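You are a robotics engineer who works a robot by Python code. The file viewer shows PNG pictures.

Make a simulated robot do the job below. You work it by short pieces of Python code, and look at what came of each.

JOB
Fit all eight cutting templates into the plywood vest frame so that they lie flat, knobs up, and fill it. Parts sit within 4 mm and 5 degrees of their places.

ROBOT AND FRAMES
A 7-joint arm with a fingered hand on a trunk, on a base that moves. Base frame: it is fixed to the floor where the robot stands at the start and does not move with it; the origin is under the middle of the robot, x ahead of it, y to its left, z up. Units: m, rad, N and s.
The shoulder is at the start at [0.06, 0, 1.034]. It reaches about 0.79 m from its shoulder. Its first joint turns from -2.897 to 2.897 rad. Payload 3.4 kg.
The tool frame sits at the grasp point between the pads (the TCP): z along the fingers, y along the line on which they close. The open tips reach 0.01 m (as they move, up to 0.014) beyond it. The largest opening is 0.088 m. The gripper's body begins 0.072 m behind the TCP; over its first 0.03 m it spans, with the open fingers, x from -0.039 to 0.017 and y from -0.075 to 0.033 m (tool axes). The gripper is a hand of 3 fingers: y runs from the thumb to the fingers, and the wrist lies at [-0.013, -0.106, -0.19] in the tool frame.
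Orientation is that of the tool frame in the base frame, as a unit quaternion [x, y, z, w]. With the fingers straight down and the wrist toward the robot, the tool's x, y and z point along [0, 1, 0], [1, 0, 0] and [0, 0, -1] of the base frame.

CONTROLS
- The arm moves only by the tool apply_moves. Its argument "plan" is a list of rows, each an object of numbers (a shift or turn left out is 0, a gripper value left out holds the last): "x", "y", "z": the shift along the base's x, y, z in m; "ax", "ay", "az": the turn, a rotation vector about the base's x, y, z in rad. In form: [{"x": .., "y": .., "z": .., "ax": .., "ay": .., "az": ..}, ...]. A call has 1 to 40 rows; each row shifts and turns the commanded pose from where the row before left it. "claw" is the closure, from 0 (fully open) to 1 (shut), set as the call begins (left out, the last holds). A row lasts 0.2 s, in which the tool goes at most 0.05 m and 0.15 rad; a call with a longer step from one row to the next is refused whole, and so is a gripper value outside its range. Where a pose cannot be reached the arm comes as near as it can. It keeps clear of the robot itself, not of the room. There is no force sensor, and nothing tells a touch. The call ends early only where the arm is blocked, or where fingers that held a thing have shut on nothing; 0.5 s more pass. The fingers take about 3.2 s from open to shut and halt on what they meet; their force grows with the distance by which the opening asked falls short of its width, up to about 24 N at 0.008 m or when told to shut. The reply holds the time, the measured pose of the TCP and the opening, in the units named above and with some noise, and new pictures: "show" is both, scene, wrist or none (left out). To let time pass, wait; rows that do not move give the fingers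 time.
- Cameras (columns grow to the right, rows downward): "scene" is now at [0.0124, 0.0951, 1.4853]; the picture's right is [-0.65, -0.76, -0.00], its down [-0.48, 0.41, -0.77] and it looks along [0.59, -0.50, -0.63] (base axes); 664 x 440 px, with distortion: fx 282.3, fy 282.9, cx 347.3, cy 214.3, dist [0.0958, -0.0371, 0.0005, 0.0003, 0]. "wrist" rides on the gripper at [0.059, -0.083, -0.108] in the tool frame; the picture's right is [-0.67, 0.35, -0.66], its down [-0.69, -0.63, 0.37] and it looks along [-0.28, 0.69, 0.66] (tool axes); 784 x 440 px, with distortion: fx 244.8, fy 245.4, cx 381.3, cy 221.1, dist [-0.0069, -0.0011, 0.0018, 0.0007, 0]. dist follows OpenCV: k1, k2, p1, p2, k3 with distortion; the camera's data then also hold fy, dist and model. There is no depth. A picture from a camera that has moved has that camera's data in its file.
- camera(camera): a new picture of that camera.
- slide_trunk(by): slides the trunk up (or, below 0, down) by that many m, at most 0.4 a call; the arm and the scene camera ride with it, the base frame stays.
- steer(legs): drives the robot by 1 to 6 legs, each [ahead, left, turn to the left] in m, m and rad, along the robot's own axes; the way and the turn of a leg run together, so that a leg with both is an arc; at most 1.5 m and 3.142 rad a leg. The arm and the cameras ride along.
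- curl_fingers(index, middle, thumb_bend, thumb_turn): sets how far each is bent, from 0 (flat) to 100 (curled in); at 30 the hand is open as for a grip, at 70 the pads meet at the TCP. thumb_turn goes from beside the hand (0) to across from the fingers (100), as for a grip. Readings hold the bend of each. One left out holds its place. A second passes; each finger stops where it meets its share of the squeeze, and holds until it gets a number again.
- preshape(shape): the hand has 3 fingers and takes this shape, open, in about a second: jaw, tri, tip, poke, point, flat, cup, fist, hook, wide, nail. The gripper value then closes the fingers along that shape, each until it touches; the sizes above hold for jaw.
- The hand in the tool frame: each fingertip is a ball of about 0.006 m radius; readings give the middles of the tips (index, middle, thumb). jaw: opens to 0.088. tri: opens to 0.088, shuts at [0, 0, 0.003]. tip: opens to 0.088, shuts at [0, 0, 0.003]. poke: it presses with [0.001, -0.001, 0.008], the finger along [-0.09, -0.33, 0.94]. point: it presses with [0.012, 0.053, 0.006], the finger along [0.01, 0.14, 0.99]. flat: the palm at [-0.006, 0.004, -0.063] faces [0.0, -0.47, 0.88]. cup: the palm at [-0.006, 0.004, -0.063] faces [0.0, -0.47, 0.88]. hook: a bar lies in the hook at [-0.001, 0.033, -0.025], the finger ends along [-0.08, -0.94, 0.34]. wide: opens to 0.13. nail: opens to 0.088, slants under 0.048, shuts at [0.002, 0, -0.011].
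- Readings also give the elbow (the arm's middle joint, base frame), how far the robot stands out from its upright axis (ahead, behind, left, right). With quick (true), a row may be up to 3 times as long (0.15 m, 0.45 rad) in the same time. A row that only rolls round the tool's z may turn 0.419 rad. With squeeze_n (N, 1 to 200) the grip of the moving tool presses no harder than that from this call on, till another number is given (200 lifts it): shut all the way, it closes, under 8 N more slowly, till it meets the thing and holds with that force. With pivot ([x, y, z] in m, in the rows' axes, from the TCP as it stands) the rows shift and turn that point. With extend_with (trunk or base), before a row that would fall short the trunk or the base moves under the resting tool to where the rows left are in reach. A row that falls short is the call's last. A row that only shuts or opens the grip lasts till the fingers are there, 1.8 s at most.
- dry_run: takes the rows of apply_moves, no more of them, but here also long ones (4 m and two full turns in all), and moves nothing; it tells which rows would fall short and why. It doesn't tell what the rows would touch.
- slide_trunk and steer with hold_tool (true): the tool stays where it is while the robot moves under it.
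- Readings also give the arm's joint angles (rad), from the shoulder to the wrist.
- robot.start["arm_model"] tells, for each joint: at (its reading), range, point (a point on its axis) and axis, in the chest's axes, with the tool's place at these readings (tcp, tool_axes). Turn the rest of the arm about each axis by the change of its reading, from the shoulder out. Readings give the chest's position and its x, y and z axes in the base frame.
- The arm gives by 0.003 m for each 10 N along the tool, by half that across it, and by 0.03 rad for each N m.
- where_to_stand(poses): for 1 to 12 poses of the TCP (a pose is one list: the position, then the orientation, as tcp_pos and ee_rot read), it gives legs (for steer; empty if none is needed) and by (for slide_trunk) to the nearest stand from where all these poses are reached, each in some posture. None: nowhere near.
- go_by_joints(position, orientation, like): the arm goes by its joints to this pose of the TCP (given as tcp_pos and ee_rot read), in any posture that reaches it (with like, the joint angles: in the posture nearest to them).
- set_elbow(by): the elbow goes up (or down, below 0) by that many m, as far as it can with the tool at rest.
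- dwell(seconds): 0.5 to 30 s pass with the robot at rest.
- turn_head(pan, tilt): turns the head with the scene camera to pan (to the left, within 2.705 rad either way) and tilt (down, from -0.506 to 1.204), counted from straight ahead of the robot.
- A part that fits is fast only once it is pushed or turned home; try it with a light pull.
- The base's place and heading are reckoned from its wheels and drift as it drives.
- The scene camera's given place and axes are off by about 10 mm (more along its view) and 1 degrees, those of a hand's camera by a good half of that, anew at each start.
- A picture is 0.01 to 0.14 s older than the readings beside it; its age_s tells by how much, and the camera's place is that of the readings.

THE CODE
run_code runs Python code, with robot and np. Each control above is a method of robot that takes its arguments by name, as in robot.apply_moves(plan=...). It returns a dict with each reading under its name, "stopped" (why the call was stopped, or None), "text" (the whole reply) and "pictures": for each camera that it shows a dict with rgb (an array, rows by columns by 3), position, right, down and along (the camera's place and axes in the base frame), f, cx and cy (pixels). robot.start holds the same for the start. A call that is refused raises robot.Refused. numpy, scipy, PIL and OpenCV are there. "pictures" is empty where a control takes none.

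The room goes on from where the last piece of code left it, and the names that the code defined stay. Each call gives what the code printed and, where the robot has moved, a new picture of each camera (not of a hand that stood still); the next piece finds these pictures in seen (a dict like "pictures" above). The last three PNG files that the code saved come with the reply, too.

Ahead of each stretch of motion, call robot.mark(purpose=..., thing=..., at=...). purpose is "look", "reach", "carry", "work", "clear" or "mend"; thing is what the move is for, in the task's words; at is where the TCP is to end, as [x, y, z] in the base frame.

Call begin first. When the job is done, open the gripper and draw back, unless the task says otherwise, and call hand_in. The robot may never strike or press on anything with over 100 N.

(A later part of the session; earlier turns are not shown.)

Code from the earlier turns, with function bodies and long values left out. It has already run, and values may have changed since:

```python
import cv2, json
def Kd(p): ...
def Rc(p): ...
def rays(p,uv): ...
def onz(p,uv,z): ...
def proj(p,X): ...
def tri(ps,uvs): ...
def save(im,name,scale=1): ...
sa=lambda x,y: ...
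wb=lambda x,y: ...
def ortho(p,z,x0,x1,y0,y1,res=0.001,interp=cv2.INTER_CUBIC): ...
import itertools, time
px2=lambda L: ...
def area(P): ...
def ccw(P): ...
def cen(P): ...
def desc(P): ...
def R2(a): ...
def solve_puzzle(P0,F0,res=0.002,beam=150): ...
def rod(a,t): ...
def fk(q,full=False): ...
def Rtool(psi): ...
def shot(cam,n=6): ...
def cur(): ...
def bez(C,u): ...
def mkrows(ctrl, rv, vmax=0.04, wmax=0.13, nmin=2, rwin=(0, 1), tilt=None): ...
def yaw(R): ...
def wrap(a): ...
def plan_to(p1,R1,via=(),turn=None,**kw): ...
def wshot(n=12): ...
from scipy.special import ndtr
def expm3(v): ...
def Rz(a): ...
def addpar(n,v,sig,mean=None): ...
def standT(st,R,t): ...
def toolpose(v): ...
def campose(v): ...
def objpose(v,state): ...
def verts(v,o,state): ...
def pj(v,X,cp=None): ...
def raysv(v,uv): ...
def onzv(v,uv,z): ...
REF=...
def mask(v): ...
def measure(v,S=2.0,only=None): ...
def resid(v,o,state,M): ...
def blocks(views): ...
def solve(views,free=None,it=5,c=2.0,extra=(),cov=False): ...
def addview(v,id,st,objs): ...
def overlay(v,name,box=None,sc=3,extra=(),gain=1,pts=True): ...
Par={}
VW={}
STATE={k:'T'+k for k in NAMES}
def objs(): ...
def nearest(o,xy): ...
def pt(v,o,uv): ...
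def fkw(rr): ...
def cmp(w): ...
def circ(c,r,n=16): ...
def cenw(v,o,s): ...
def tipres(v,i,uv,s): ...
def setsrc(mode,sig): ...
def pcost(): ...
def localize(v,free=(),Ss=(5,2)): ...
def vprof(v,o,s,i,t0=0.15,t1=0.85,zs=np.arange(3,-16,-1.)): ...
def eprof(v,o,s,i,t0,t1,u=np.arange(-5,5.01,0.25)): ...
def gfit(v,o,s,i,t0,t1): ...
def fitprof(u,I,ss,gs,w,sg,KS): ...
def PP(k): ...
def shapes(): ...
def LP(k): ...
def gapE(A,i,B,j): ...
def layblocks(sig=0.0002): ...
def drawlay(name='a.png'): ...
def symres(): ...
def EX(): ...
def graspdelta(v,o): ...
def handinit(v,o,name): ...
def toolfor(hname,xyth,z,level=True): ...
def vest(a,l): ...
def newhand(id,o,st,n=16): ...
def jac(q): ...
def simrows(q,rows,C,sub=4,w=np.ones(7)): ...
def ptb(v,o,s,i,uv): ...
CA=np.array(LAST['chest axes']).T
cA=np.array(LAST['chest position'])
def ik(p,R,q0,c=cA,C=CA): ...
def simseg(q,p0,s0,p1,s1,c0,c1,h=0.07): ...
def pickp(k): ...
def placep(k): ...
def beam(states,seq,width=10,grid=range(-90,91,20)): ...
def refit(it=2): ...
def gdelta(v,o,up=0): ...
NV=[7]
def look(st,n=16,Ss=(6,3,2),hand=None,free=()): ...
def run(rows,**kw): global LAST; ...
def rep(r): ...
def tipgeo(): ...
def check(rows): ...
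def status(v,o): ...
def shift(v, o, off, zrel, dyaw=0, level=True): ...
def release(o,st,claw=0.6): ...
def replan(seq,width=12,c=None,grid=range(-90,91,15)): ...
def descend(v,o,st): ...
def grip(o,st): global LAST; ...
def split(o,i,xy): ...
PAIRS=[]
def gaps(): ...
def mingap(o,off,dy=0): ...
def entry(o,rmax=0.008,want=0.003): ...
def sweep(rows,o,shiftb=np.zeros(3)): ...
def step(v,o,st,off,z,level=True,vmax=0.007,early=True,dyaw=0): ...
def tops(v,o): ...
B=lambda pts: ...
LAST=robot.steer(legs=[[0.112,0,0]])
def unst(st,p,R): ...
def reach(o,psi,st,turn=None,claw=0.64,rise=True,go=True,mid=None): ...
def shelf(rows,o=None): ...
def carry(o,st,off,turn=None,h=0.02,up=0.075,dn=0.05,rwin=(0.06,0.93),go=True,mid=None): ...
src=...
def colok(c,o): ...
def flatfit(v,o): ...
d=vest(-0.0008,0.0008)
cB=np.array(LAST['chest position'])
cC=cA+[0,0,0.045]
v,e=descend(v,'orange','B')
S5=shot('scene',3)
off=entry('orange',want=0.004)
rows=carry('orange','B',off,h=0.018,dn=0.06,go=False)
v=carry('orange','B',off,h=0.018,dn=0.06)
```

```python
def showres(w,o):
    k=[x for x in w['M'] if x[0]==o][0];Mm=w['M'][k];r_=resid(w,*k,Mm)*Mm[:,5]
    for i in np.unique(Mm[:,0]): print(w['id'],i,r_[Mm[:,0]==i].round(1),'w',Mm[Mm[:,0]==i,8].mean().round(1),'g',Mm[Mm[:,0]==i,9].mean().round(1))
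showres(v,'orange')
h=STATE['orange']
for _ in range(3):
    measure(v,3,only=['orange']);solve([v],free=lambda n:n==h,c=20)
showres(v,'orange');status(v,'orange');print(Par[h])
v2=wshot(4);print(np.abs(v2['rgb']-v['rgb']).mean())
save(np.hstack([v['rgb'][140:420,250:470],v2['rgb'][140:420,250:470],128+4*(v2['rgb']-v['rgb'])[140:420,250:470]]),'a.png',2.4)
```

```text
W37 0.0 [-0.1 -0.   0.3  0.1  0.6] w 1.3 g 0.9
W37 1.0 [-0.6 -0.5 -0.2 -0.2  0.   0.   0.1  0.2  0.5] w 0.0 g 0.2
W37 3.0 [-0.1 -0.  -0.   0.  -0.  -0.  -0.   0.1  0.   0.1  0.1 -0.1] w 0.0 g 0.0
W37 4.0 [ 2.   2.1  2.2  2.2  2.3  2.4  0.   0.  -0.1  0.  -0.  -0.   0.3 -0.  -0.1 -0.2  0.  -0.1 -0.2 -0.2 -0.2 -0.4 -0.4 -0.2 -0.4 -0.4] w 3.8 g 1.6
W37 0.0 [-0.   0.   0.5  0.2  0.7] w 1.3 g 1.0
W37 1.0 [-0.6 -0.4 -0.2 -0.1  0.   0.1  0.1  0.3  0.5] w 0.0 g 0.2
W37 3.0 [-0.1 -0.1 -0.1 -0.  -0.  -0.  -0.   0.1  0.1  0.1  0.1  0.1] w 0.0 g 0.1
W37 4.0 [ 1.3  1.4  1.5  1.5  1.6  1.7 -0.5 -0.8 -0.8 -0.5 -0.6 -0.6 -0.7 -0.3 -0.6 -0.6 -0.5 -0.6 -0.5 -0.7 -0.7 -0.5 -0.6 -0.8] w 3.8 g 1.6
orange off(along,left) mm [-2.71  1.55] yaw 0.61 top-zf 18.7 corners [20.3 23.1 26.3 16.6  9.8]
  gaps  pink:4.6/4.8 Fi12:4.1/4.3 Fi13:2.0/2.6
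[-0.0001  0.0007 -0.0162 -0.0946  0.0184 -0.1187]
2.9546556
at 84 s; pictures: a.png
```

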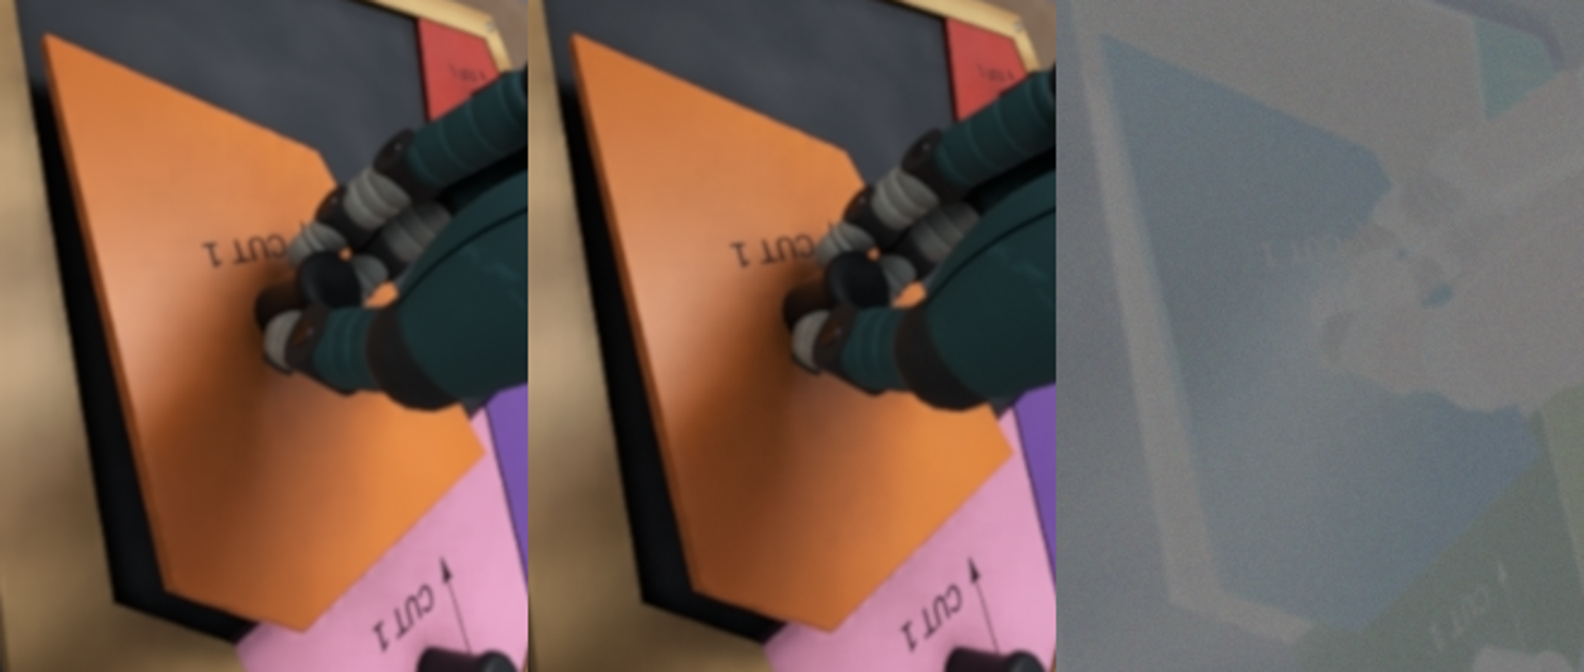

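```python
src2=r'''
def sidevis(v,o,P,dn,th,cam,polys):
    Q=P+dn*th*0.95
    for k,(ct,z) in polys.items():
        if k==o or k=='Fo' or (k=='Fi' and o=='Fo') or z<=Q[2]: continue
        x=Q+(cam-Q)*(z-Q[2])/(cam[2]-Q[2]);x=(float(x[0]),float(x[1]));ins=cv2.pointPolygonTest(ct,x,True)
        if k=='Fi':
            if ins<0.0015 and cv2.pointPolygonTest(polys['Fo'][0],x,False)>0: return False
        elif ins>-0.0015: return False
    return True
def fitside(u,I,S,w,sg,k0):
    I0=I;I=255*(np.maximum(I,0)/255)**2.2;wt=1/(I.mean(1)+0.15*I.mean())**0.5;wt/=wt.mean();Iw=I*wt[:,None];best=(0,0.3)
    for ss,ks in((np.arange(-S,S+.01,.2),np.array([-.28,-.22,-.13,0,.15,.3,.5])),(np.arange(-.3,.31,.04),np.arange(-.12,.121,.02))):
        A,K=np.meshgrid(best[0]+ss,np.clip(best[1]+ks,0,0.85),indexing='ij');A=A.ravel()[:,None];K=K.ravel()[:,None]
        a=ndtr((u-A)/sg);c=ndtr((u-A-w)/sg);B=(1-a+K*(a-c))*wt;c=c*wt
        a11=(B*B).sum(1);a12=(B*c).sum(1);a22=(c*c).sum(1)+1e-3;r1=B@Iw;r2=c@Iw;det=(a11*a22-a12**2)[:,None]
        c1=(a22[:,None]*r1-a12[:,None]*r2)/det;c2=(a11[:,None]*r2-a12[:,None]*r1)/det
        E=(Iw*Iw).sum()-(c1*r1).sum(1)-(c2*r2).sum(1);i=np.argmin(E*(1+((K[:,0]-k0)/0.6)**2));best=(A[i,0],K[i,0])
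    gm=lambda c:255*(np.maximum(c,0)/255)**(1/2.2)
    return best[0],best[1],gm(c1[i]),gm(c2[i]),np.sqrt(max(E[i],0)/I.size)/np.linalg.norm(I-c1[i],axis=1).max()*np.linalg.norm(I0-gm(c1[i]),axis=1).max()
'''
old=src
src=src.replace("    if only is None or 'M' not in v: v['M']={}\n","""    if only is None or 'M' not in v: v['M']={}
    polys={}
    for o,state in v['objs']:
        X=verts(v,o,state)[0]
        if X[:,2].mean()<Par['zf'][0]+0.008: polys[o]=(X[:,:2].astype(np.float32),X[:,2].mean())
""")
a=src.index("                s,gp,c1,c2,rms=fitprof(u[sel],I[sel],s0");b=src.index("                con=np.linalg")
body=src[a:b]
src=src[:a]+"""                if o[0]!='F' and w>1.8 and sidevis(v,o,P[6]+N*0.0002,-R[:,2],THP,cp[1],polys):
                    S_=min(S,3);uc=float(np.clip(s0-w/2,-S+S_,S-S_));sel=(u>uc-S_-2.5)&(u<uc+S_+w+2.5)
                    if bad[sel].any(): continue
                    s,gp,c1,c2,rms=fitside(u[sel]-uc,I[sel],S_,w,sg,0.17);s+=uc
                    sel=(u>s-hw)&(u<s+w+2.8);ds,gp,c1,c2,rms=fitside(u[sel]-s,I[sel],0.6,w,sg,0.17);s+=ds
                else:
"""+''.join('    '+l+'\n' for l in body.splitlines())+src[b:]+src2
open('ba.py','w').write(src);exec(src)
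for _ in range(3):
    measure(v,3,only=['orange']);solve([v],free=lambda n:n==h,c=5)
showres(v,'orange');status(v,'orange');print(Par[h])
t0=time.time()
for w in VW.values(): measure(w,2)
refit(3);print(time.time()-t0);showres(v,'orange');showres(VW['W31'],'red');showres(VW['W22'],'pink');showres(VW['W13'],'white')
for o in('orange','red','pink','purple'): status(v,o)
gaps()
```

```text
W37 0.0 [-0.1  0.1  0.  -0.2 -0. ] w 0.9 g 0.7
W37 1.0 [ 0.1  0.1  0.1  0.1  0.1 -0.  -0.1 -0.1 -0.2] w 0.0 g 0.2
W37 3.0 [ 0.   0.   0.1  0.   0.  -0.1  0.  -0.   0.  -0.  -0.1] w 0.0 g 0.0
W37 4.0 [-0.4 -0.3 -0.2 -0.3 -0.1  0.1  0.3  0.4  0.3  0.5  0.3] w 3.8 g 0.4
orange off(along,left) mm [-1.54  3.39] yaw 1.59 top-zf 17.8 corners [18.  20.3 23.7 17.1 11.4]
  gaps  pink:2.6/4.1 Fi12:4.2/4.9 Fi13:2.4/5.3
[ 0.0005 -0.0014 -0.0171 -0.072  -0.0027 -0.1017]
BA (6542, 0.37, 0.004) cam [-0.0013  0.0022  0.0035  0.0003 -0.0079  0.0027] zp,zf,zq [0.7846] [0.7921] [0.7908] gap [1.59   0.8831] b [-0.0006  0.0152]
9.35081958770752
W37 0.0 [-0.2  0.1  0.1 -0.2  0. ] w 0.9 g 0.7
W37 1.0 [ 0.   0.   0.   0.1  0.1 -0.  -0.  -0.  -0.1] w 0.0 g 0.2
W37 3.0 [ 0. -0.  0.  0.  0. -0.  0. -0.  0. -0. -0.] w 0.0 g 0.1
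W37 4.0 [-0.2 -0.1 -0.  -0.2 -0.   0.   0.2  0.2  0.2  0.1] w 3.8 g 0.4
W31 0.0 [ 0.  -0.1 -0.1  0.   0.1  0.1] w 0.0 g 2.4
W31 1.0 [-0.  0. -0.  0.] w 0.0 g 1.5
W31 2.0 [ 0.   0.1  0.   0.   0.  -0.  -0.  -0.1 -0.1 -0.1  0.1  0.1  0. ] w 0.3 g 0.7
W31 3.0 [ 0.1  0.1  0.1  0.  -0.  -0.  -0.  -0.2 -0.3 -0.2 -0.2  0.   0.   0.   0.1  0.1  0.   0.   0.1  0. ] w 3.8 g 0.0
W22 0.0 [ 0.1  0.1  0.1  0.1  0.2  0.4  0.2 -0.1] w 5.4 g 3.1
W22 1.0 [-0.  -0.1 -0.1 -0.   0. ] w 4.8 g 0.0
W22 2.0 [-0.2 -0.2 -0.1 -0.1  0.   0.1  0.2] w 4.4 g 4.5
W22 3.0 [-0.   0.1  0.2  0.  -0.1 -0.   0.  -0.1 -0.1] w 0.0 g 0.9
W22 4.0 [-0.] w 0.0 g 0.6
W22 6.0 [0.1 0.  0.  0. ] w 0.0 g 2.3
W22 7.0 [-0.1 -0.1 -0.   0.   0.1  0.1  0. ] w 0.0 g 0.9
W13 0.0 [0.] w 7.7 g 0.1
W13 1.0 [ 0.   0.1  0.   0.   0.1  0.   0.   0.   0.1  0.   0.  -0.  -0.  -0.   0. ] w 6.9 g 0.1
W13 2.0 [ 0.   0.  -0.  -0.   0.   0.1 -0.   0.1  0. ] w 1.4 g 1.6
orange off(along,left) mm [-1.6   3.34] yaw 1.55 top-zf 17.8 corners [18.1 20.3 23.7 16.9 11.3]
  gaps  pink:2.6/4.0 Fi12:4.2/4.9 Fi13:2.3/5.3
red off(along,left) mm [-0.58  0.56] yaw 0.11 top-zf -1.3 corners [-1.3 -1.3 -1.3 -1.3]
  gaps  Fi0:0.4/0.4 Fi14:0.2/0.3
pink off(along,left) mm [-0.   -0.24] yaw 0.41 top-zf -1.3 corners [-1.3 -1.3 -1.3 -1.3 -1.3 -1.3 -1.3 -1.3]
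  gaps  purple:2.4/2.4 Fi8:0.7/0.8 Fi7:0.8/1.4 Fi11:0.6/0.3 Fi10:0.7/1.0 Fi9:0.4/1.1
purple off(along,left) mm [-0.35  0.46] yaw -0.04 top-zf -1.3 corners [-1.3 -1.3 -1.3 -1.3 -1.3 -1.3 -1.3 -1.3]
  gaps  pink:2.4/2.4 Fi3:0.4/0.4 Fi2:0.6/0.5 Fi6:1.7/1.4 Fi5:1.4/1.4 Fi4:1.2/0.7
yellow2-white3 [1.4 1.6]; yellow1-blue1 [1.7 1.6]; yellow3-red2 [1.7 1.6]; yellow0-Fi14 [0.8 0.8]; white5-orange2 [1.6 1.5]; white4-blue0 [1.7 1.5]; white0-pink3 [1.5 1.5]; white2-green1 [1.6 1.5]; white1-purple3 [1.6 1.6]; orange3-blue4 [1.7 1.7]; orange1-pink4 [1.7 1.6]; orange0-Fi12 [1.  0.9]; orange4-Fi13 [1.  0.8]; blue2-Fi14 [1.1 0.9]; blue3-Fi13 [1.  0.8]; red3-green0 [1.6 1.5]; red0-Fi0 [1.  0.9]; red1-Fi14 [0.8 0.8]; pink2-purple4 [1.7 1.4]; pink0-Fi8 [0.9 0.8]; pink1-Fi7 [0.8 1. ]; pink5-Fi11 [1.  0.7]; pink6-Fi10 [0.9 0.8]; pink7-Fi9 [0.8 1. ]; green2-purple2 [1.7 1.6]; green3-Fi1 [0.8 0.8]; green4-Fi0 [1.1 0.9]; purple0-Fi3 [0.9 0.9]; purple1-Fi2 [0.9 0.9]; purple5-Fi6 [1.1 0.9]; purple6-Fi5 [0.9 0.9]; purple7-Fi4 [1.  0.7]
at 84 s; pictures: none, as the robot has not moved
```

```python
def curgap(v,o):
    W=lambda k:LP(k) if k=='Fi' else verts(v,k,STATE[k])[0][:,:2];G=[]
    for a,i,b,j in PAIRS:
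        if o in(a,b):
            k=b if a==o else a
            if k=='Fi' or STATE[k][0]=='Q': g=gapE(W(a),i,W(b),j)[0];G+=list(g.mean()+(g-g.mean())/0.6)
    return min(G)
v=step(v,'orange','B',(-0.002,0.003),0.008)
if curgap(v,'orange')>0.0012 and np.ptp(tops(v,'orange'))<0.004:
    v=step(v,'orange','B',(-0.0015,0.002),0.0003)
```

```text
move [ 0.7  0.3 -9.7] [-1.36  3.92 -1.55]
{'clock': 85.5, 'tcp_pos': [0.5174, -0.3231, 0.816], 'grip_width': 0.0102, 'bend': [62.0, 67.0, 67.0, 100.0], 'fingertips': [[0.006, 0.0125, 0.0037], [-0.0096, 0.0092, 0.0029], [-0.0009, -0.0129, 0.0024]], 'joint angles': [-0.045, 0.677, -0.098, 1.95, 0.522, 1.1, -2.688], 'chest position': [0.1851, -0.2202, 1.0774]}
tips centre [0.4 0.4] R 13.3 angles [ 65. 139. -96.]
W38 (248, 0.58, 0.012) n [-0.1 -1.   0.2  1.8  0.5 -0.2] H [  0.4  -1.  -17.1] [-4.62  0.2  -5.83]
orange off(along,left) mm [-1.34  2.79] yaw 0.07 top-zf 7.6 corners [8.4 8.5 8.  6.8 6.7]
  gaps  pink:3.0/2.4 Fi12:3.8/3.7 Fi13:3.7/3.6
move [-0.3 -0.8 -7.3] [ 0.54  0.59 -0.07]
{'clock': 86.5, 'tcp_pos': [0.5157, -0.3242, 0.8095], 'grip_width': 0.0102, 'bend': [62.0, 67.0, 67.0, 100.0], 'fingertips': [[0.006, 0.0125, 0.0037], [-0.0096, 0.0092, 0.0029], [-0.0009, -0.0129, 0.0024]], 'joint angles': [-0.061, 0.714, -0.124, 1.932, 0.543, 1.11, -2.71], 'chest position': [0.1851, -0.2202, 1.0779]}
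tips centre [0.4 0.4] R 13.3 angles [ 65. 139. -96.]
W39 (216, 0.64, 0.009) n [ 0.1  0.1  0.1  2.4 -1.1  1.5] H [  0.8  -1.1 -17.4] [-4.76  0.19 -5.96]
orange off(along,left) mm [-2.67  1.92] yaw -0.05 top-zf 0.2 corners [ 0.   0.1  0.4  0.3 -0. ]
  gaps  pink:4.5/3.7 Fi12:4.3/4.1 Fi13:3.0/2.6
at 87 s; pictures: scene, wrist
```

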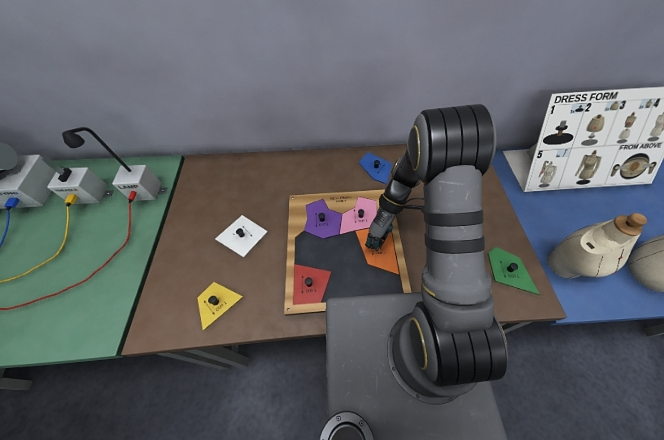

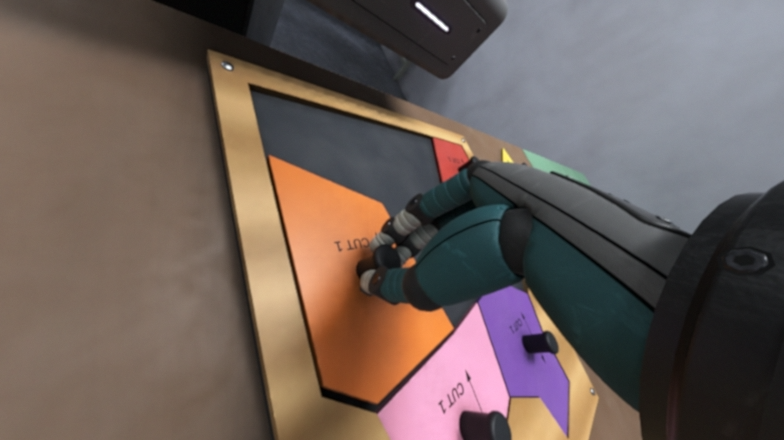

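```python
v=step(v,'orange','B',(0.0008,-0.0008),-0.0005,level=False,vmax=0.004,early=False);flatfit(v,'orange')
overlay(v,'a.png',(200,100,580,440),3,gain=1.2,pts=False)
```

```text
move [ 2.1 -3.9 -0.7] [0.   0.   0.05]
{'clock': 87.4, 'tcp_pos': [0.5186, -0.329, 0.8088], 'grip_width': 0.0102, 'bend': [62.0, 67.0, 67.0, 100.0], 'fingertips': [[0.006, 0.0125, 0.0037], [-0.0096, 0.0092, 0.0029], [-0.0009, -0.0129, 0.0024]], 'joint angles': [-0.058, 0.723, -0.126, 1.913, 0.539, 1.119, -2.709], 'chest position': [0.1851, -0.2202, 1.0779]}
tips centre [0.4 0.4] R 13.3 angles [ 65. 139. -96.]
W40 (203, 0.68, 0.01) n [ 0.3  0.6  0.9  0.9 -0.3 -1.1] H [  0.9  -0.3 -17. ] [-5.13  0.66 -5.8 ]
orange off(along,left) mm [ 0.17 -0.64] yaw 0.14 top-zf 0.1 corners [ 0.5  0.7  0.7 -0.3 -0.6]
  gaps  pink:1.9/1.4 Fi12:0.4/0.4 Fi13:0.2/0.2
flat fit (203, 0.92, 0.054) rms 2.31 vs 0.49
orange off(along,left) mm [0.62 0.41] yaw -0.42 top-zf -1.3 corners [-1.3 -1.3 -1.3 -1.3 -1.3]
  gaps  pink:1.6/0.3 Fi12:0.8/0.5 Fi13:2.0/0.8
at 87 s; pictures: scene, wrist, a.png
```

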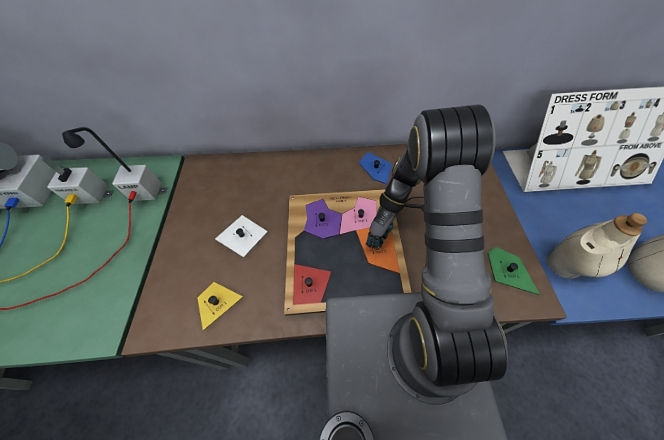

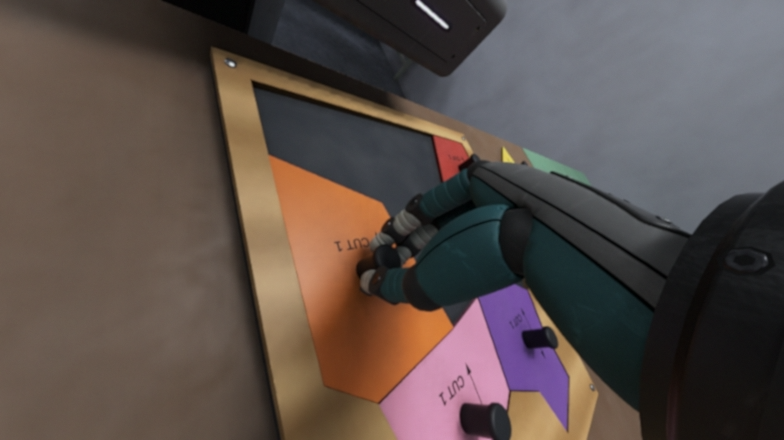

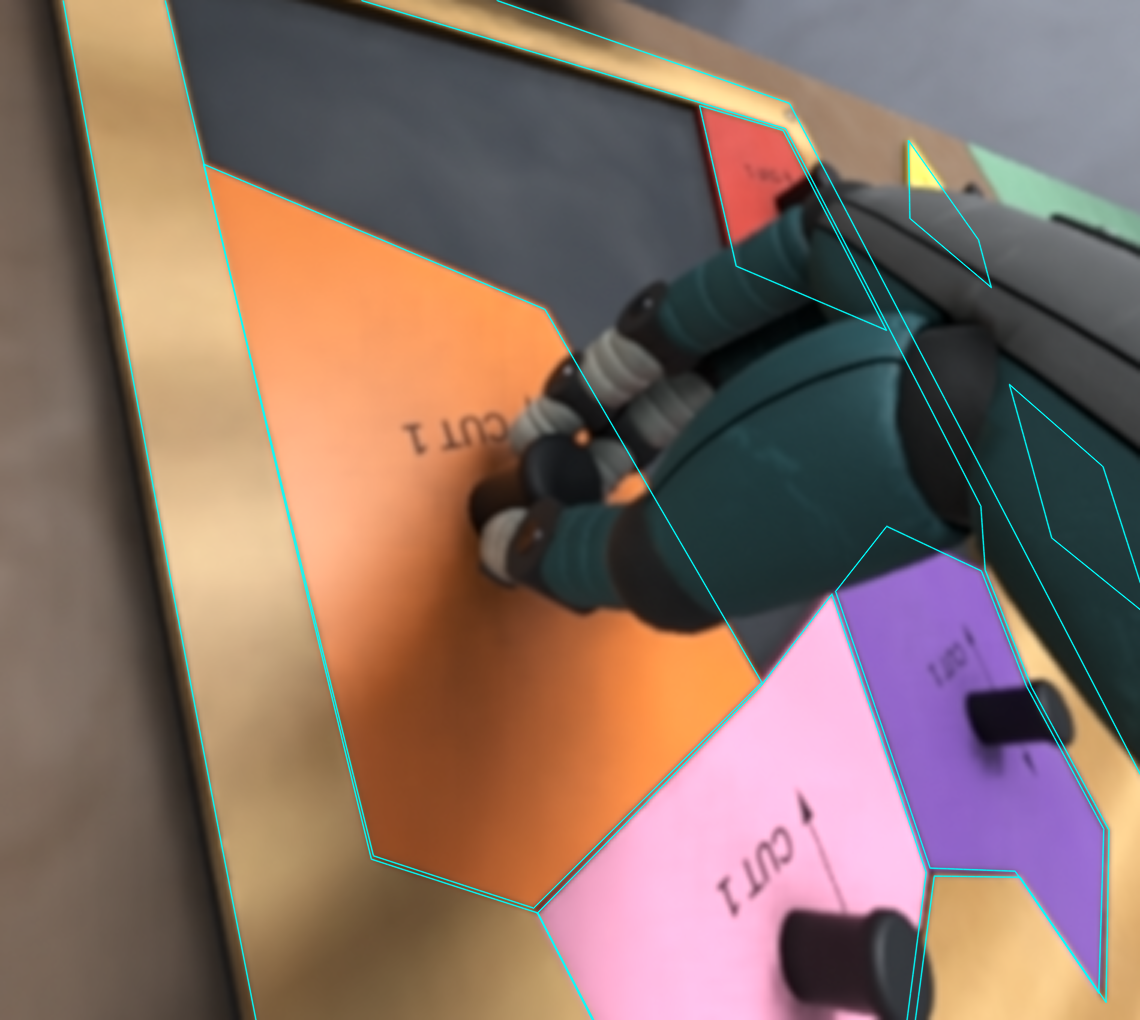

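```python
def release(o,st,claw=0.64,dz=0):
    vv=VW['W%d'%NV[0]];R,t=objpose(vv,STATE[o])
    robot.mark(purpose='clear',thing=o+' template',at=(cur()[0]+[0,0,0.04]).tolist())
    run([dict(z=float(dz))]+[dict(x=0)]*3,claw=claw)
    n='Q'+o+str(NV[0]);addpar(n,[t[0],t[1],np.arctan2(R[1,0],R[0,0])],np.r_[.01,.01,.1]);STATE[o]=n
    v=look(st,free=[n],Ss=(3,2));refit();status(v,o);return v
def grip(o,st):
    global LAST
    LAST=robot.curl_fingers(index=65.5,middle=66.5,thumb_bend=67);tipgeo()
    LAST=robot.dwell(seconds=1.1);rep(LAST);tipgeo();return look(st,hand=o,Ss=(9,6,3,2))
v=release('orange','B',dz=-0.001)
assert LAST['grip_width']>0.025
res=replan([('blue',cB,cC),('green',cC,cC),('yellow',cC,cC),('white',cC,cC)],grid=range(-90,91,10))
res=replan([('blue',cB,cC),('yellow',cC,cC),('green',cC,cC),('white',cC,cC)],grid=range(-90,91,10))
res=replan([('green',cB,cB),('blue',cB,cC),('yellow',cC,cC),('white',cC,cC)],grid=range(-90,141,10))
```

```text
{'clock': 88.8, 'tcp_pos': [0.5194, -0.3289, 0.8082], 'grip_width': 0.0317, 'bend': [55.0, 55.0, 55.0, 100.0], 'fingertips': [[0.0053, 0.0217, 0.0039], [-0.0096, 0.0217, 0.004], [-0.0004, -0.0231, 0.0022]], 'joint angles': [-0.056, 0.728, -0.126, 1.908, 0.539, 1.119, -2.71], 'chest position': [0.1851, -0.2202, 1.0779]}
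W41 (220, 0.82, 0.014) n [-0.3  0.1 -0.2  0.7  1.5 -0.3]
BA (7429, 0.4, 0.005) cam [-0.0013  0.0022  0.0034  0.0007 -0.0071  0.0027] zp,zf,zq [0.7845] [0.792] [0.7908] gap [1.4812 0.8733] b [ 0.0139 -0.0303]
orange off(along,left) mm [ 0.23 -0.21] yaw 0.15 top-zf -1.2 corners [-1.2 -1.2 -1.2 -1.2 -1.2]
  gaps  pink:1.8/1.1 Fi12:0.7/0.6 Fi13:0.5/0.6
30.790021960296947
   blue -4 -145 [-0.11  1.06 -0.29  1.27  1.24  0.47 -1.37] [-1.49  1.52 -1.31  1.95  0.97  1.41  1.79] [0.1  0.28 0.1 ] [0.18 0.53 0.  ]
   green -128 -121 [-0.48  1.4  -1.22  1.93  1.12  0.62  0.66] [-1.29  1.61 -1.35  1.08  0.89  1.6   1.96] [0.1  0.4  0.02] [ 0.1   0.41 -0.02]
   yellow -35 -76 [-1.87  1.55 -1.28  1.21  0.85  0.94  1.13] [-1.99  1.37 -1.23  2.22  1.01  0.75  1.06] [ 0.09  0.41 -0.  ] [0.1  0.35 0.02]
   white -12 128 [-1.27  1.47 -1.05  0.94  0.94  0.6   0.35] [-0.36  1.07 -0.25  1.23  0.6   1.45 -2.74] [0.1  0.37 0.01] [0.24 0.26 0.04]
32.595468166051646
   blue -4 -145 [-0.11  1.06 -0.29  1.27  1.24  0.47 -1.37] [-1.49  1.52 -1.31  1.95  0.97  1.41  1.79] [0.1  0.28 0.1 ] [0.18 0.53 0.  ]
   yellow -45 -86 [-1.8   1.59 -1.3   1.06  0.8   1.1   1.34] [-1.95  1.41 -1.25  2.14  0.96  0.9   1.24] [ 0.08  0.47 -0.01] [0.09 0.43 0.01]
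   green -138 -131 [-0.47  1.47 -1.26  1.84  1.02  0.76  0.92] [-1.19  1.6  -1.33  0.95  0.9   1.7   2.14] [0.1  0.19 0.02] [ 0.1   0.31 -0.01]
   white -22 118 [-1.27  1.55 -1.16  0.83  0.87  0.73  0.66] [-0.32  1.03 -0.22  1.31  0.65  1.37 -2.65] [ 0.08  0.3  -0.01] [0.23 0.36 0.02]
36.38270795422879
   green 50 56 [ 0.77  0.95 -0.47  1.59  0.78  1.37 -2.91] [-0.26  0.57  0.16  2.23  1.59  0.46 -2.54] [0.15 0.09 0.13] [0.13 0.08 0.15]
   blue -24 -165 [-0.28  1.05 -0.43  1.36  1.21  0.29 -0.94] [-1.35  1.53 -1.31  1.85  1.01  1.58  2.03] [0.21 0.32 0.1 ] [0.17 0.42 0.  ]
   yellow -35 -76 [-1.86  1.54 -1.25  1.21  0.81  0.93  1.15] [-1.98  1.34 -1.22  2.22  0.97  0.73  1.08] [ 0.07  0.4  -0.  ] [0.1  0.35 0.02]
   white -2 138 [-1.21  1.36 -0.85  1.01  0.93  0.48  0.04] [-0.31  1.09 -0.12  1.17  0.42  1.48 -2.78] [0.11 0.37 0.04] [0.23 0.22 0.07]
at 89 s; pictures: scene, wrist
```

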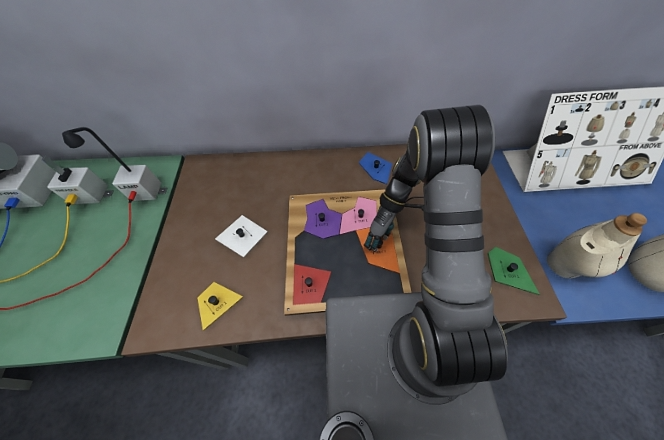

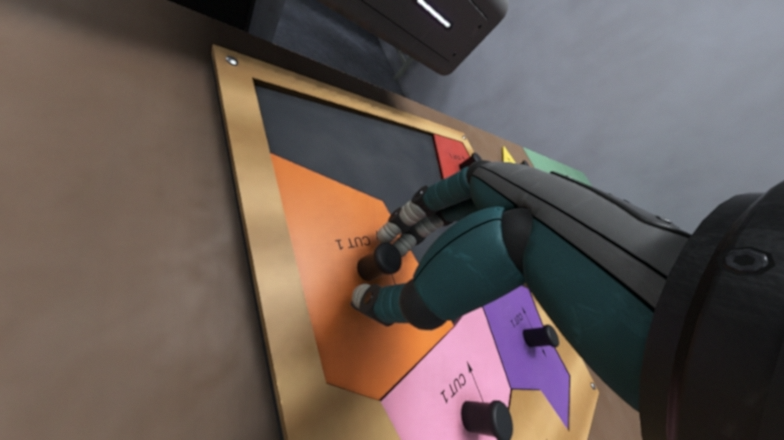

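```python
src=src.replace("                out.append([i,t[6]","""                if state[0] in 'FQH' and o!='Fo':
                    for dpx,fac in ((1.2,4),(3,2)):
                        Q=P[6]+N*0.001*dpx/sc;hit=False
                        for k2,(ct,z) in polys.items():
                            if k2==o or k2=='Fo': continue
                            x=Q+(cp[1]-Q)*(z-Q[2])/(cp[1][2]-Q[2]);x=(float(x[0]),float(x[1]));ins=cv2.pointPolygonTest(ct,x,False)>0
                            hit|=(not ins and cv2.pointPolygonTest(polys['Fo'][0],x,False)>0) if k2=='Fi' else ins
                        if hit: sig*=fac;break
                out.append([i,t[6]""")
open('ba.py','w').write(src);exec(src)
for w in VW.values(): measure(w,2)
refit(3)
for o in('orange','red','pink','purple'): status(v,o)
rows=reach('blue',-4,'B',go=False);assert shelf(rows)
v=reach('blue',-4,'B')
v,e=descend(v,'blue','B')
if abs(e).max()<0.002: v=grip('blue','B')
```

```text
BA (7443, 0.36, 0.004) cam [-0.0013  0.0023  0.0034  0.0004 -0.0074  0.0027] zp,zf,zq [0.7845] [0.792] [0.7908] gap [1.4853 0.842 ] b [ 0.0093 -0.0231]
orange off(along,left) mm [ 0.26 -0.01] yaw 0.19 top-zf -1.2 corners [-1.2 -1.2 -1.2 -1.2 -1.2]
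  gaps  pink:1.8/1.1 Fi12:0.8/0.7 Fi13:0.7/0.8
red off(along,left) mm [-0.51  0.61] yaw 0.11 top-zf -1.2 corners [-1.2 -1.2 -1.2 -1.2]
  gaps  Fi0:0.3/0.3 Fi14:0.2/0.3
pink off(along,left) mm [ 0.09 -0.07] yaw 0.54 top-zf -1.2 corners [-1.2 -1.2 -1.2 -1.2 -1.2 -1.2 -1.2 -1.2]
  gaps  orange:1.8/1.1 purple:2.2/2.3 Fi8:0.2/0.5 Fi7:0.6/1.3 Fi11:0.5/0.5 Fi10:0.9/1.1 Fi9:0.2/1.1
purple off(along,left) mm [-0.3   0.47] yaw -0.04 top-zf -1.2 corners [-1.2 -1.2 -1.2 -1.2 -1.2 -1.2 -1.2 -1.2]
  gaps  pink:2.2/2.3 Fi3:0.5/0.4 Fi2:0.6/0.4 Fi6:1.6/1.4 Fi5:1.4/1.4 Fi4:1.1/0.6
19 rows; max dq 0.12 margin [2.72 1.06 2.24 0.63 1.65 0.82 0.29] end [-0.14  1.   -0.32  1.32  1.21  0.49 -1.33] every row is in reach
clear of shelf 0.138
19 rows; max dq 0.12 margin [2.72 1.06 2.24 0.63 1.65 0.82 0.29] end [-0.14  1.   -0.32  1.32  1.21  0.49 -1.33] every row is in reach
{'clock': 93.3, 'tcp_pos': [0.7759, -0.4791, 0.8277], 'grip_width': 0.0315, 'bend': [56.0, 55.0, 54.0, 100.0], 'fingertips': [[0.0045, 0.0216, 0.0043], [-0.0096, 0.0217, 0.004], [-0.0004, -0.0231, 0.0022]], 'joint angles': [-0.138, 0.993, -0.318, 1.323, 1.204, 0.483, -1.325], 'chest position': [0.1863, -0.2203, 1.0761]}
W42 (80, 0.17, 0.0) n [ 0.8  0.6 -0.1 -0.4  3.1  0.2]
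BA (7523, 0.36, 0.004) cam [-0.0013  0.0022  0.0035  0.     -0.0076  0.0027] zp,zf,zq [0.7845] [0.792] [0.7908] gap [1.4886 0.8493] b [ 0.0163 -0.0274]
delta [ 0.0001 -0.0002 -0.0274]
{'clock': 94.4, 'tcp_pos': [0.7756, -0.4787, 0.801], 'grip_width': 0.0315, 'bend': [56.0, 55.0, 54.0, 100.0], 'fingertips': [[0.0045, 0.0216, 0.0043], [-0.0096, 0.0217, 0.004], [-0.0004, -0.0231, 0.0022]], 'joint angles': [-0.098, 1.056, -0.264, 1.293, 1.246, 0.449, -1.391], 'chest position': [0.1863, -0.2203, 1.0761]}
W43 (81, 0.13, 0.0) n [ 0.1 -0.6  0.1 -0.3  2.3  0.7]
left [0.3426 0.1527 0.58  ]
tips centre [-1.4  0.8] R 15.6 angles [ 64. 120. -80.]
{'clock': 96.9, 'tcp_pos': [0.7755, -0.4787, 0.8009], 'grip_width': 0.0091, 'bend': [66.0, 65.0, 67.0, 100.0], 'fingertips': [[0.0048, 0.0114, 0.0024], [-0.0095, 0.0108, 0.0034], [-0.0006, -0.013, 0.0029]], 'joint angles': [-0.098, 1.056, -0.264, 1.293, 1.248, 0.447, -1.391], 'chest position': [0.1863, -0.2203, 1.0761]}
tips centre [-1.9  0.1] R 13.1 angles [ 59. 125. -84.]
W44 (84, 0.12, 0.0) n [ 0.3 -0.1 -0.   0.  -0.   0.5] H [  0.9  -1.4 -16.5] [-0.1  -0.14  4.75]
at 97 s; pictures: scene, wrist
```

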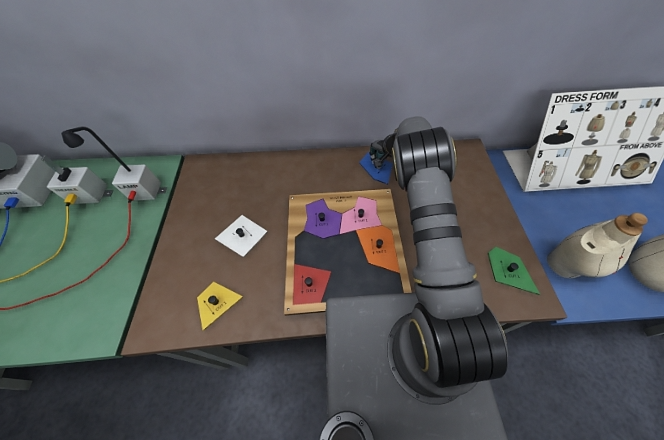

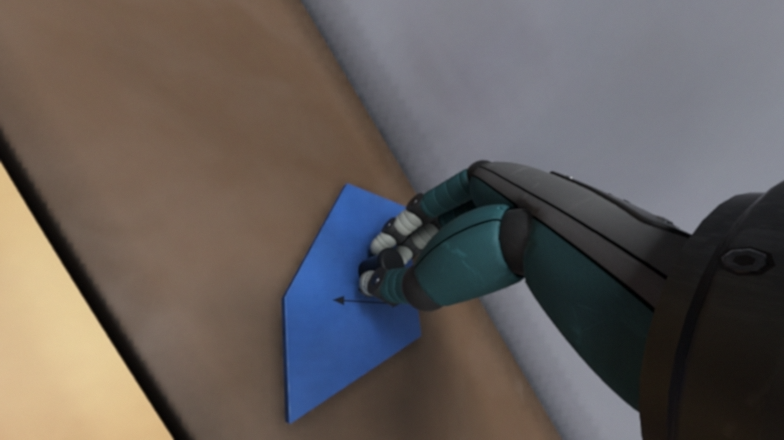

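```python
cC=cB-CA[:,0]*0.10
off=entry('blue',want=0.003)
robot.mark(purpose='carry',thing='blue template',at=toolfor(STATE['blue'],Par['Lblue'],Par['zq'][0],level=False)[0].tolist())
rows=mkrows([[0,0,0],[0,0,0.05],-CA[:,0]*0.02+[0,0,0.062]],[0,0,-0.1],vmax=0.025,nmin=4,rwin=(0.3,1))
assert check(rows)&sweep(rows,'blue')
r=run(rows);tipgeo();v=look('B',hand='blue');print(tops(v,'blue'))
assert not r['stopped'] and tops(v,'blue').min()>0.04 and r['grip_width']>0.007
LAST=robot.steer(legs=[[-0.10,0,0]]);rep(LAST);tipgeo()
addpar('stC',Par['stB'],np.r_[.008,.008,.012])
v=look('C',Ss=(10,6,3,2),free=['stC'],hand='blue');print(Par['stC'])
rows=carry('blue','C',off,h=0.018,up=0,dn=0.05,rwin=(0,0.92),go=False)
```

```text
entry [0.002  0.0072] min gap 2.81
6 rows; max dq 0.07 margin [2.66 1.   2.2  1.07 1.61 1.54 1.61] end [-0.2   0.83 -0.36  1.5   1.19  0.43 -1.23] every row is in reach
clear of knobs (0.1232, 'pink', 5) of frame/pieces 0.0226
{'clock': 98.8, 'tcp_pos': [0.758, -0.4714, 0.8633], 'grip_width': 0.009, 'bend': [64.0, 65.0, 68.0, 100.0], 'fingertips': [[0.0053, 0.0118, 0.0035], [-0.009, 0.0111, 0.0039], [0.0002, -0.0119, 0.0035]], 'joint angles': [-0.19, 0.829, -0.342, 1.501, 1.18, 0.421, -1.237], 'chest position': [0.1863, -0.2202, 1.0761]}
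tips centre [-1.3  0.8] R 12.8 angles [ 59. 127. -83.]
W45 (131, 0.32, 0.008) n [ 0.2  1.   0.4 -1.4  0.9  0.9] H [  1.4  -1.  -16.9] [-0.53  0.22  5.42]
[0.0543 0.0545 0.0553 0.0549 0.0544]
{'clock': 100.2, 'tcp_pos': [0.6674, -0.4299, 0.863], 'grip_width': 0.009, 'bend': [64.0, 65.0, 68.0, 100.0], 'fingertips': [[0.0053, 0.0118, 0.0035], [-0.009, 0.0111, 0.0039], [0.0002, -0.0119, 0.0035]], 'joint angles': [-0.19, 0.829, -0.342, 1.501, 1.18, 0.422, -1.237], 'chest position': [0.0965, -0.1789, 1.0745]}
tips centre [-1.3  0.8] R 12.8 angles [ 59. 127. -83.]
W46 (278, 0.5, 0.0) n [-0.   0.   0.  -1.9  0.8 -0. ] H [  1.5  -1.2 -17. ] [-0.35  0.07  5.43]
[-0.0007  0.0003 -0.0002]
25 rows; max dq 0.26 margin [1.33 0.56 1.13 0.58 1.65 0.51 1.19] end [-1.53  1.5  -1.36  1.97  0.95  1.46  1.81] every row is in reach
clear of knobs (0.0231, 'orange', 19) of frame/pieces 0.0127
clear of shelf 0.12
at 100 s; pictures: scene, wrist
```

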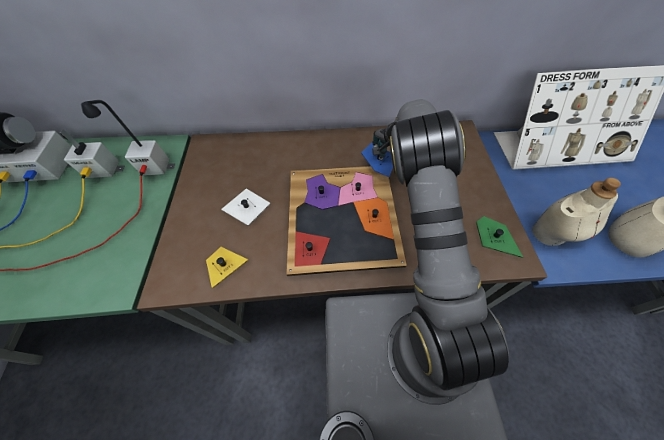

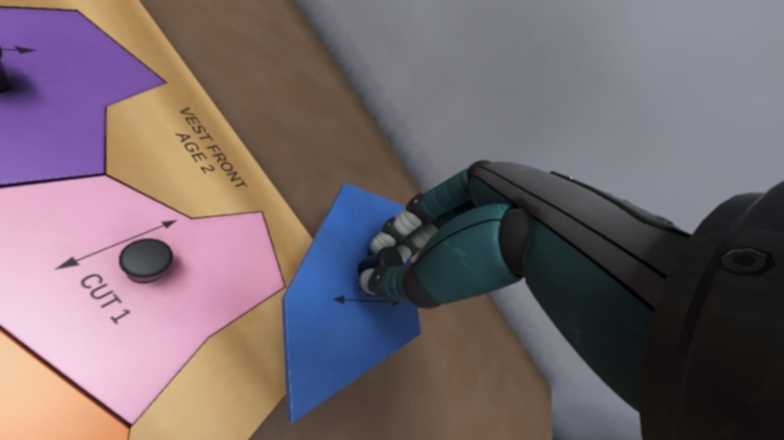

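```python
v=carry('blue','C',off,h=0.018,up=0,dn=0.05,rwin=(0,0.92));showres(v,'blue');overlay(v,'a.png',(0,0,600,440),2.2)
```

```text
25 rows; max dq 0.26 margin [1.33 0.56 1.13 0.58 1.65 0.51 1.19] end [-1.53  1.5  -1.36  1.97  0.95  1.46  1.81] every row is in reach
clear of knobs (0.0231, 'orange', 19) of frame/pieces 0.0127
clear of shelf 0.12
{'clock': 105.5, 'tcp_pos': [0.4405, -0.2652, 0.828], 'grip_width': 0.009, 'bend': [64.0, 65.0, 68.0, 100.0], 'fingertips': [[0.0053, 0.0118, 0.0035], [-0.009, 0.0111, 0.0039], [0.0002, -0.0119, 0.0035]], 'joint angles': [-1.527, 1.489, -1.351, 1.967, 0.932, 1.456, 1.815], 'chest position': [0.0949, -0.1768, 1.0751]}
tips centre [-1.3  0.8] R 12.8 angles [ 59. 127. -83.]
W47 (194, 0.46, 0.01) n [-1.3 -0.5 -0.2 -2.2  0.   3. ] H [  1.7  -1.3 -17.1] [-0.45  0.05  5.61]
BA (8291, 0.35, 0.004) cam [-0.0013  0.0022  0.0036 -0.0001 -0.0078  0.0028] zp,zf,zq [0.7845] [0.792] [0.7908] gap [1.5754 0.8627] b [ 0.0189 -0.0207]
blue off(along,left) mm [1.15 7.86] yaw 0.18 top-zf 18.6 corners [18.6 18.8 18.8 18.5 18.4]
  gaps  orange:4.2/4.2 Fi14:2.1/2.1 Fi13:8.7/8.7
W47 0.0 [ 0.  -0.1 -0.  -0.2  0.  -0.   0.1  0.1 -0.   0.  -0.1] w 4.2 g 0.3
W47 1.0 [ 0.1  0.1 -0.  -0.1 -0.2 -0.1 -0.1  0.   0.1  0.1 -0.   0.1 -0.2] w 0.0 g 0.1
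W47 3.0 [ 0.1  0.  -0.  -0.  -0. ] w 0.0 g 0.1
W47 4.0 [ 0.1  0.1 -0.   0.  -0.1 -0.1  0.  -0.1  0.   0.1 -0.1  0.   0.   0. ] w 2.2 g 0.3
at 105 s; pictures: scene, wrist, a.png
```

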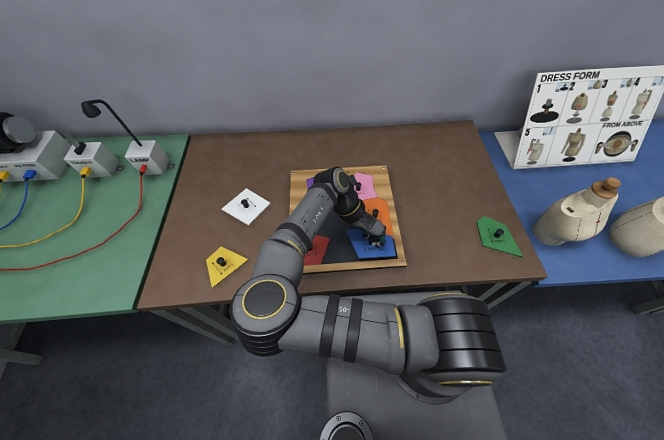

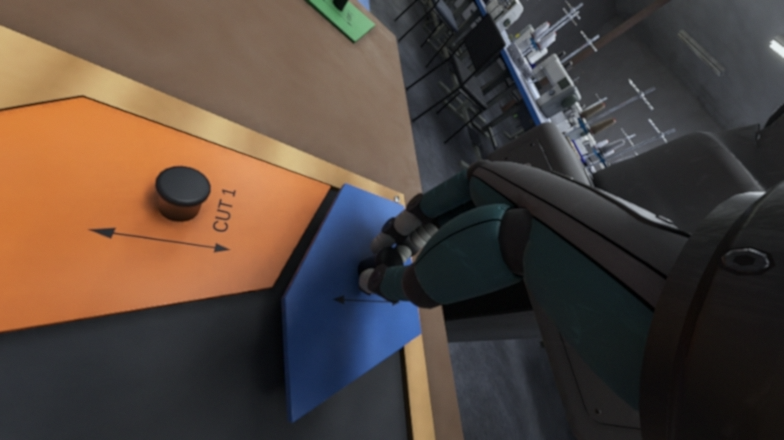

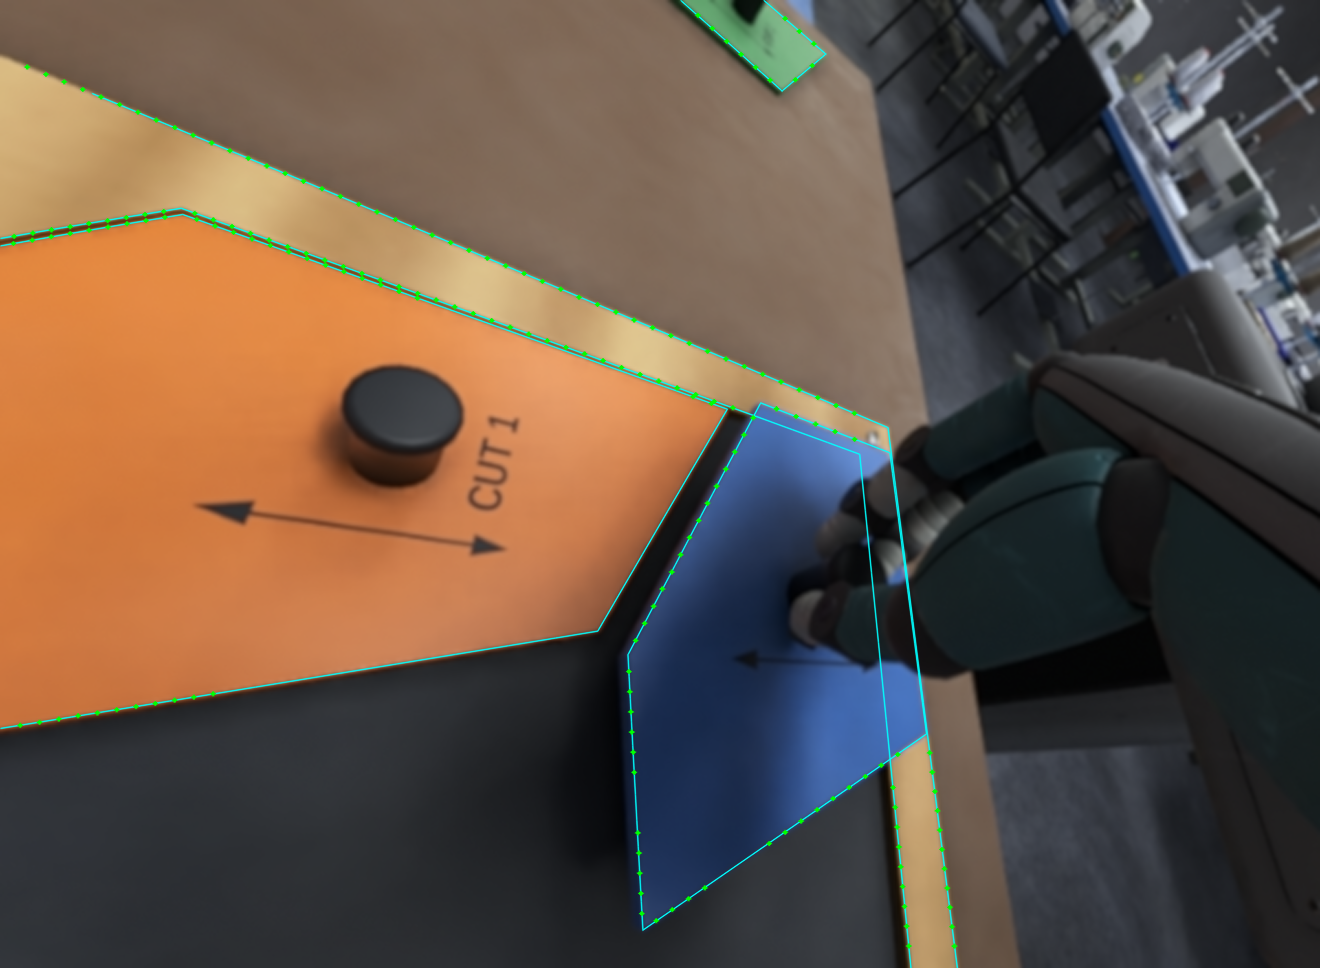

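```python
src=src.replace("def colok(c,o):\n","""def colok(c,o):
    if o=='orange':
        a=c-c.mean();r=np.array(REF[o])-np.mean(REF[o]);na=np.linalg.norm(a)
        if na>50 and a@r/na/np.linalg.norm(r)>0.992: return True
""",1);exec(src)
localize(v,[STATE['blue']],(2,));refit();status(v,'blue')
v=step(v,'blue','C',(0.002,0.007),0.0)
if tops(v,'blue').max()<0.002:
    v=step(v,'blue','C',(-0.0008,-0.0009),-0.0006,level=False,vmax=0.005,early=False);flatfit(v,'blue')
overlay(v,'a.png',(150,100,560,440),3,gain=1.5,pts=False)
```

```text
BA (8334, 0.35, 0.004) cam [-0.0013  0.0022  0.0036 -0.0001 -0.0079  0.0028] zp,zf,zq [0.7845] [0.792] [0.7908] gap [1.5845 0.865 ] b [ 0.0156 -0.017 ]
blue off(along,left) mm [1.06 7.87] yaw 0.24 top-zf 18.6 corners [18.5 18.7 18.8 18.5 18.4]
  gaps  orange:4.4/4.3 Fi14:2.0/2.1 Fi13:8.7/8.7
move [  0.5  -1.1 -18.6] [-0.17 -0.05 -0.24]
{'clock': 106.6, 'tcp_pos': [0.4408, -0.2654, 0.809], 'grip_width': 0.009, 'bend': [64.0, 65.0, 68.0, 100.0], 'fingertips': [[0.0053, 0.0118, 0.0035], [-0.009, 0.0111, 0.0039], [0.0002, -0.0119, 0.0035]], 'joint angles': [-1.51, 1.538, -1.316, 1.943, 0.984, 1.443, 1.827], 'chest position': [0.0952, -0.1766, 1.0764]}
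tips centre [-1.3  0.8] R 12.8 angles [ 59. 127. -83.]
W48 (222, 0.28, 0.0) n [ 0.2 -1.4  0.5 -0.9  1.  -0.2] H [  1.8  -1.4 -17.3] [-0.24 -0.03  5.56]
blue off(along,left) mm [2.4  6.58] yaw -0.24 top-zf -0.1 corners [-0.2 -0.4 -0.2  0.2  0.1]
  gaps  orange:2.4/2.9 Fi14:3.6/3.0 Fi13:7.8/7.3
move [-6.  -5.5 -0.5] [0.   0.   0.24]
{'clock': 107.6, 'tcp_pos': [0.4343, -0.2712, 0.8094], 'grip_width': 0.009, 'bend': [64.0, 65.0, 68.0, 100.0], 'fingertips': [[0.0053, 0.0118, 0.0035], [-0.009, 0.0111, 0.0039], [0.0002, -0.0119, 0.0035]], 'joint angles': [-1.517, 1.534, -1.312, 1.972, 0.986, 1.422, 1.805], 'chest position': [0.0952, -0.1767, 1.0764]}
tips centre [-1.3  0.8] R 12.8 angles [ 59. 127. -83.]
W49 (225, 0.28, 0.0) n [ 0.4 -0.4 -0.2  1.6 -0.5 -0.3] H [  1.6  -0.3 -16.6] [0.52 1.36 5.3 ]
blue off(along,left) mm [-0.01 -0.18] yaw -0.01 top-zf 0.3 corners [ 1.7  1.9 -0.3 -1.2  0.1]
  gaps  orange:2.0/2.2 Fi14:1.1/0.8 Fi13:0.8/0.6
flat fit (225, 0.29, 0.0) rms 0.83 vs 0.47
blue off(along,left) mm [-0.91  0.06] yaw 0.52 top-zf -1.2 corners [-1.2 -1.2 -1.2 -1.2 -1.2]
  gaps  orange:3.2/2.7 Fi14:-0.2/0.4 Fi13:0.7/1.0
at 108 s; pictures: scene, wrist, a.png
```

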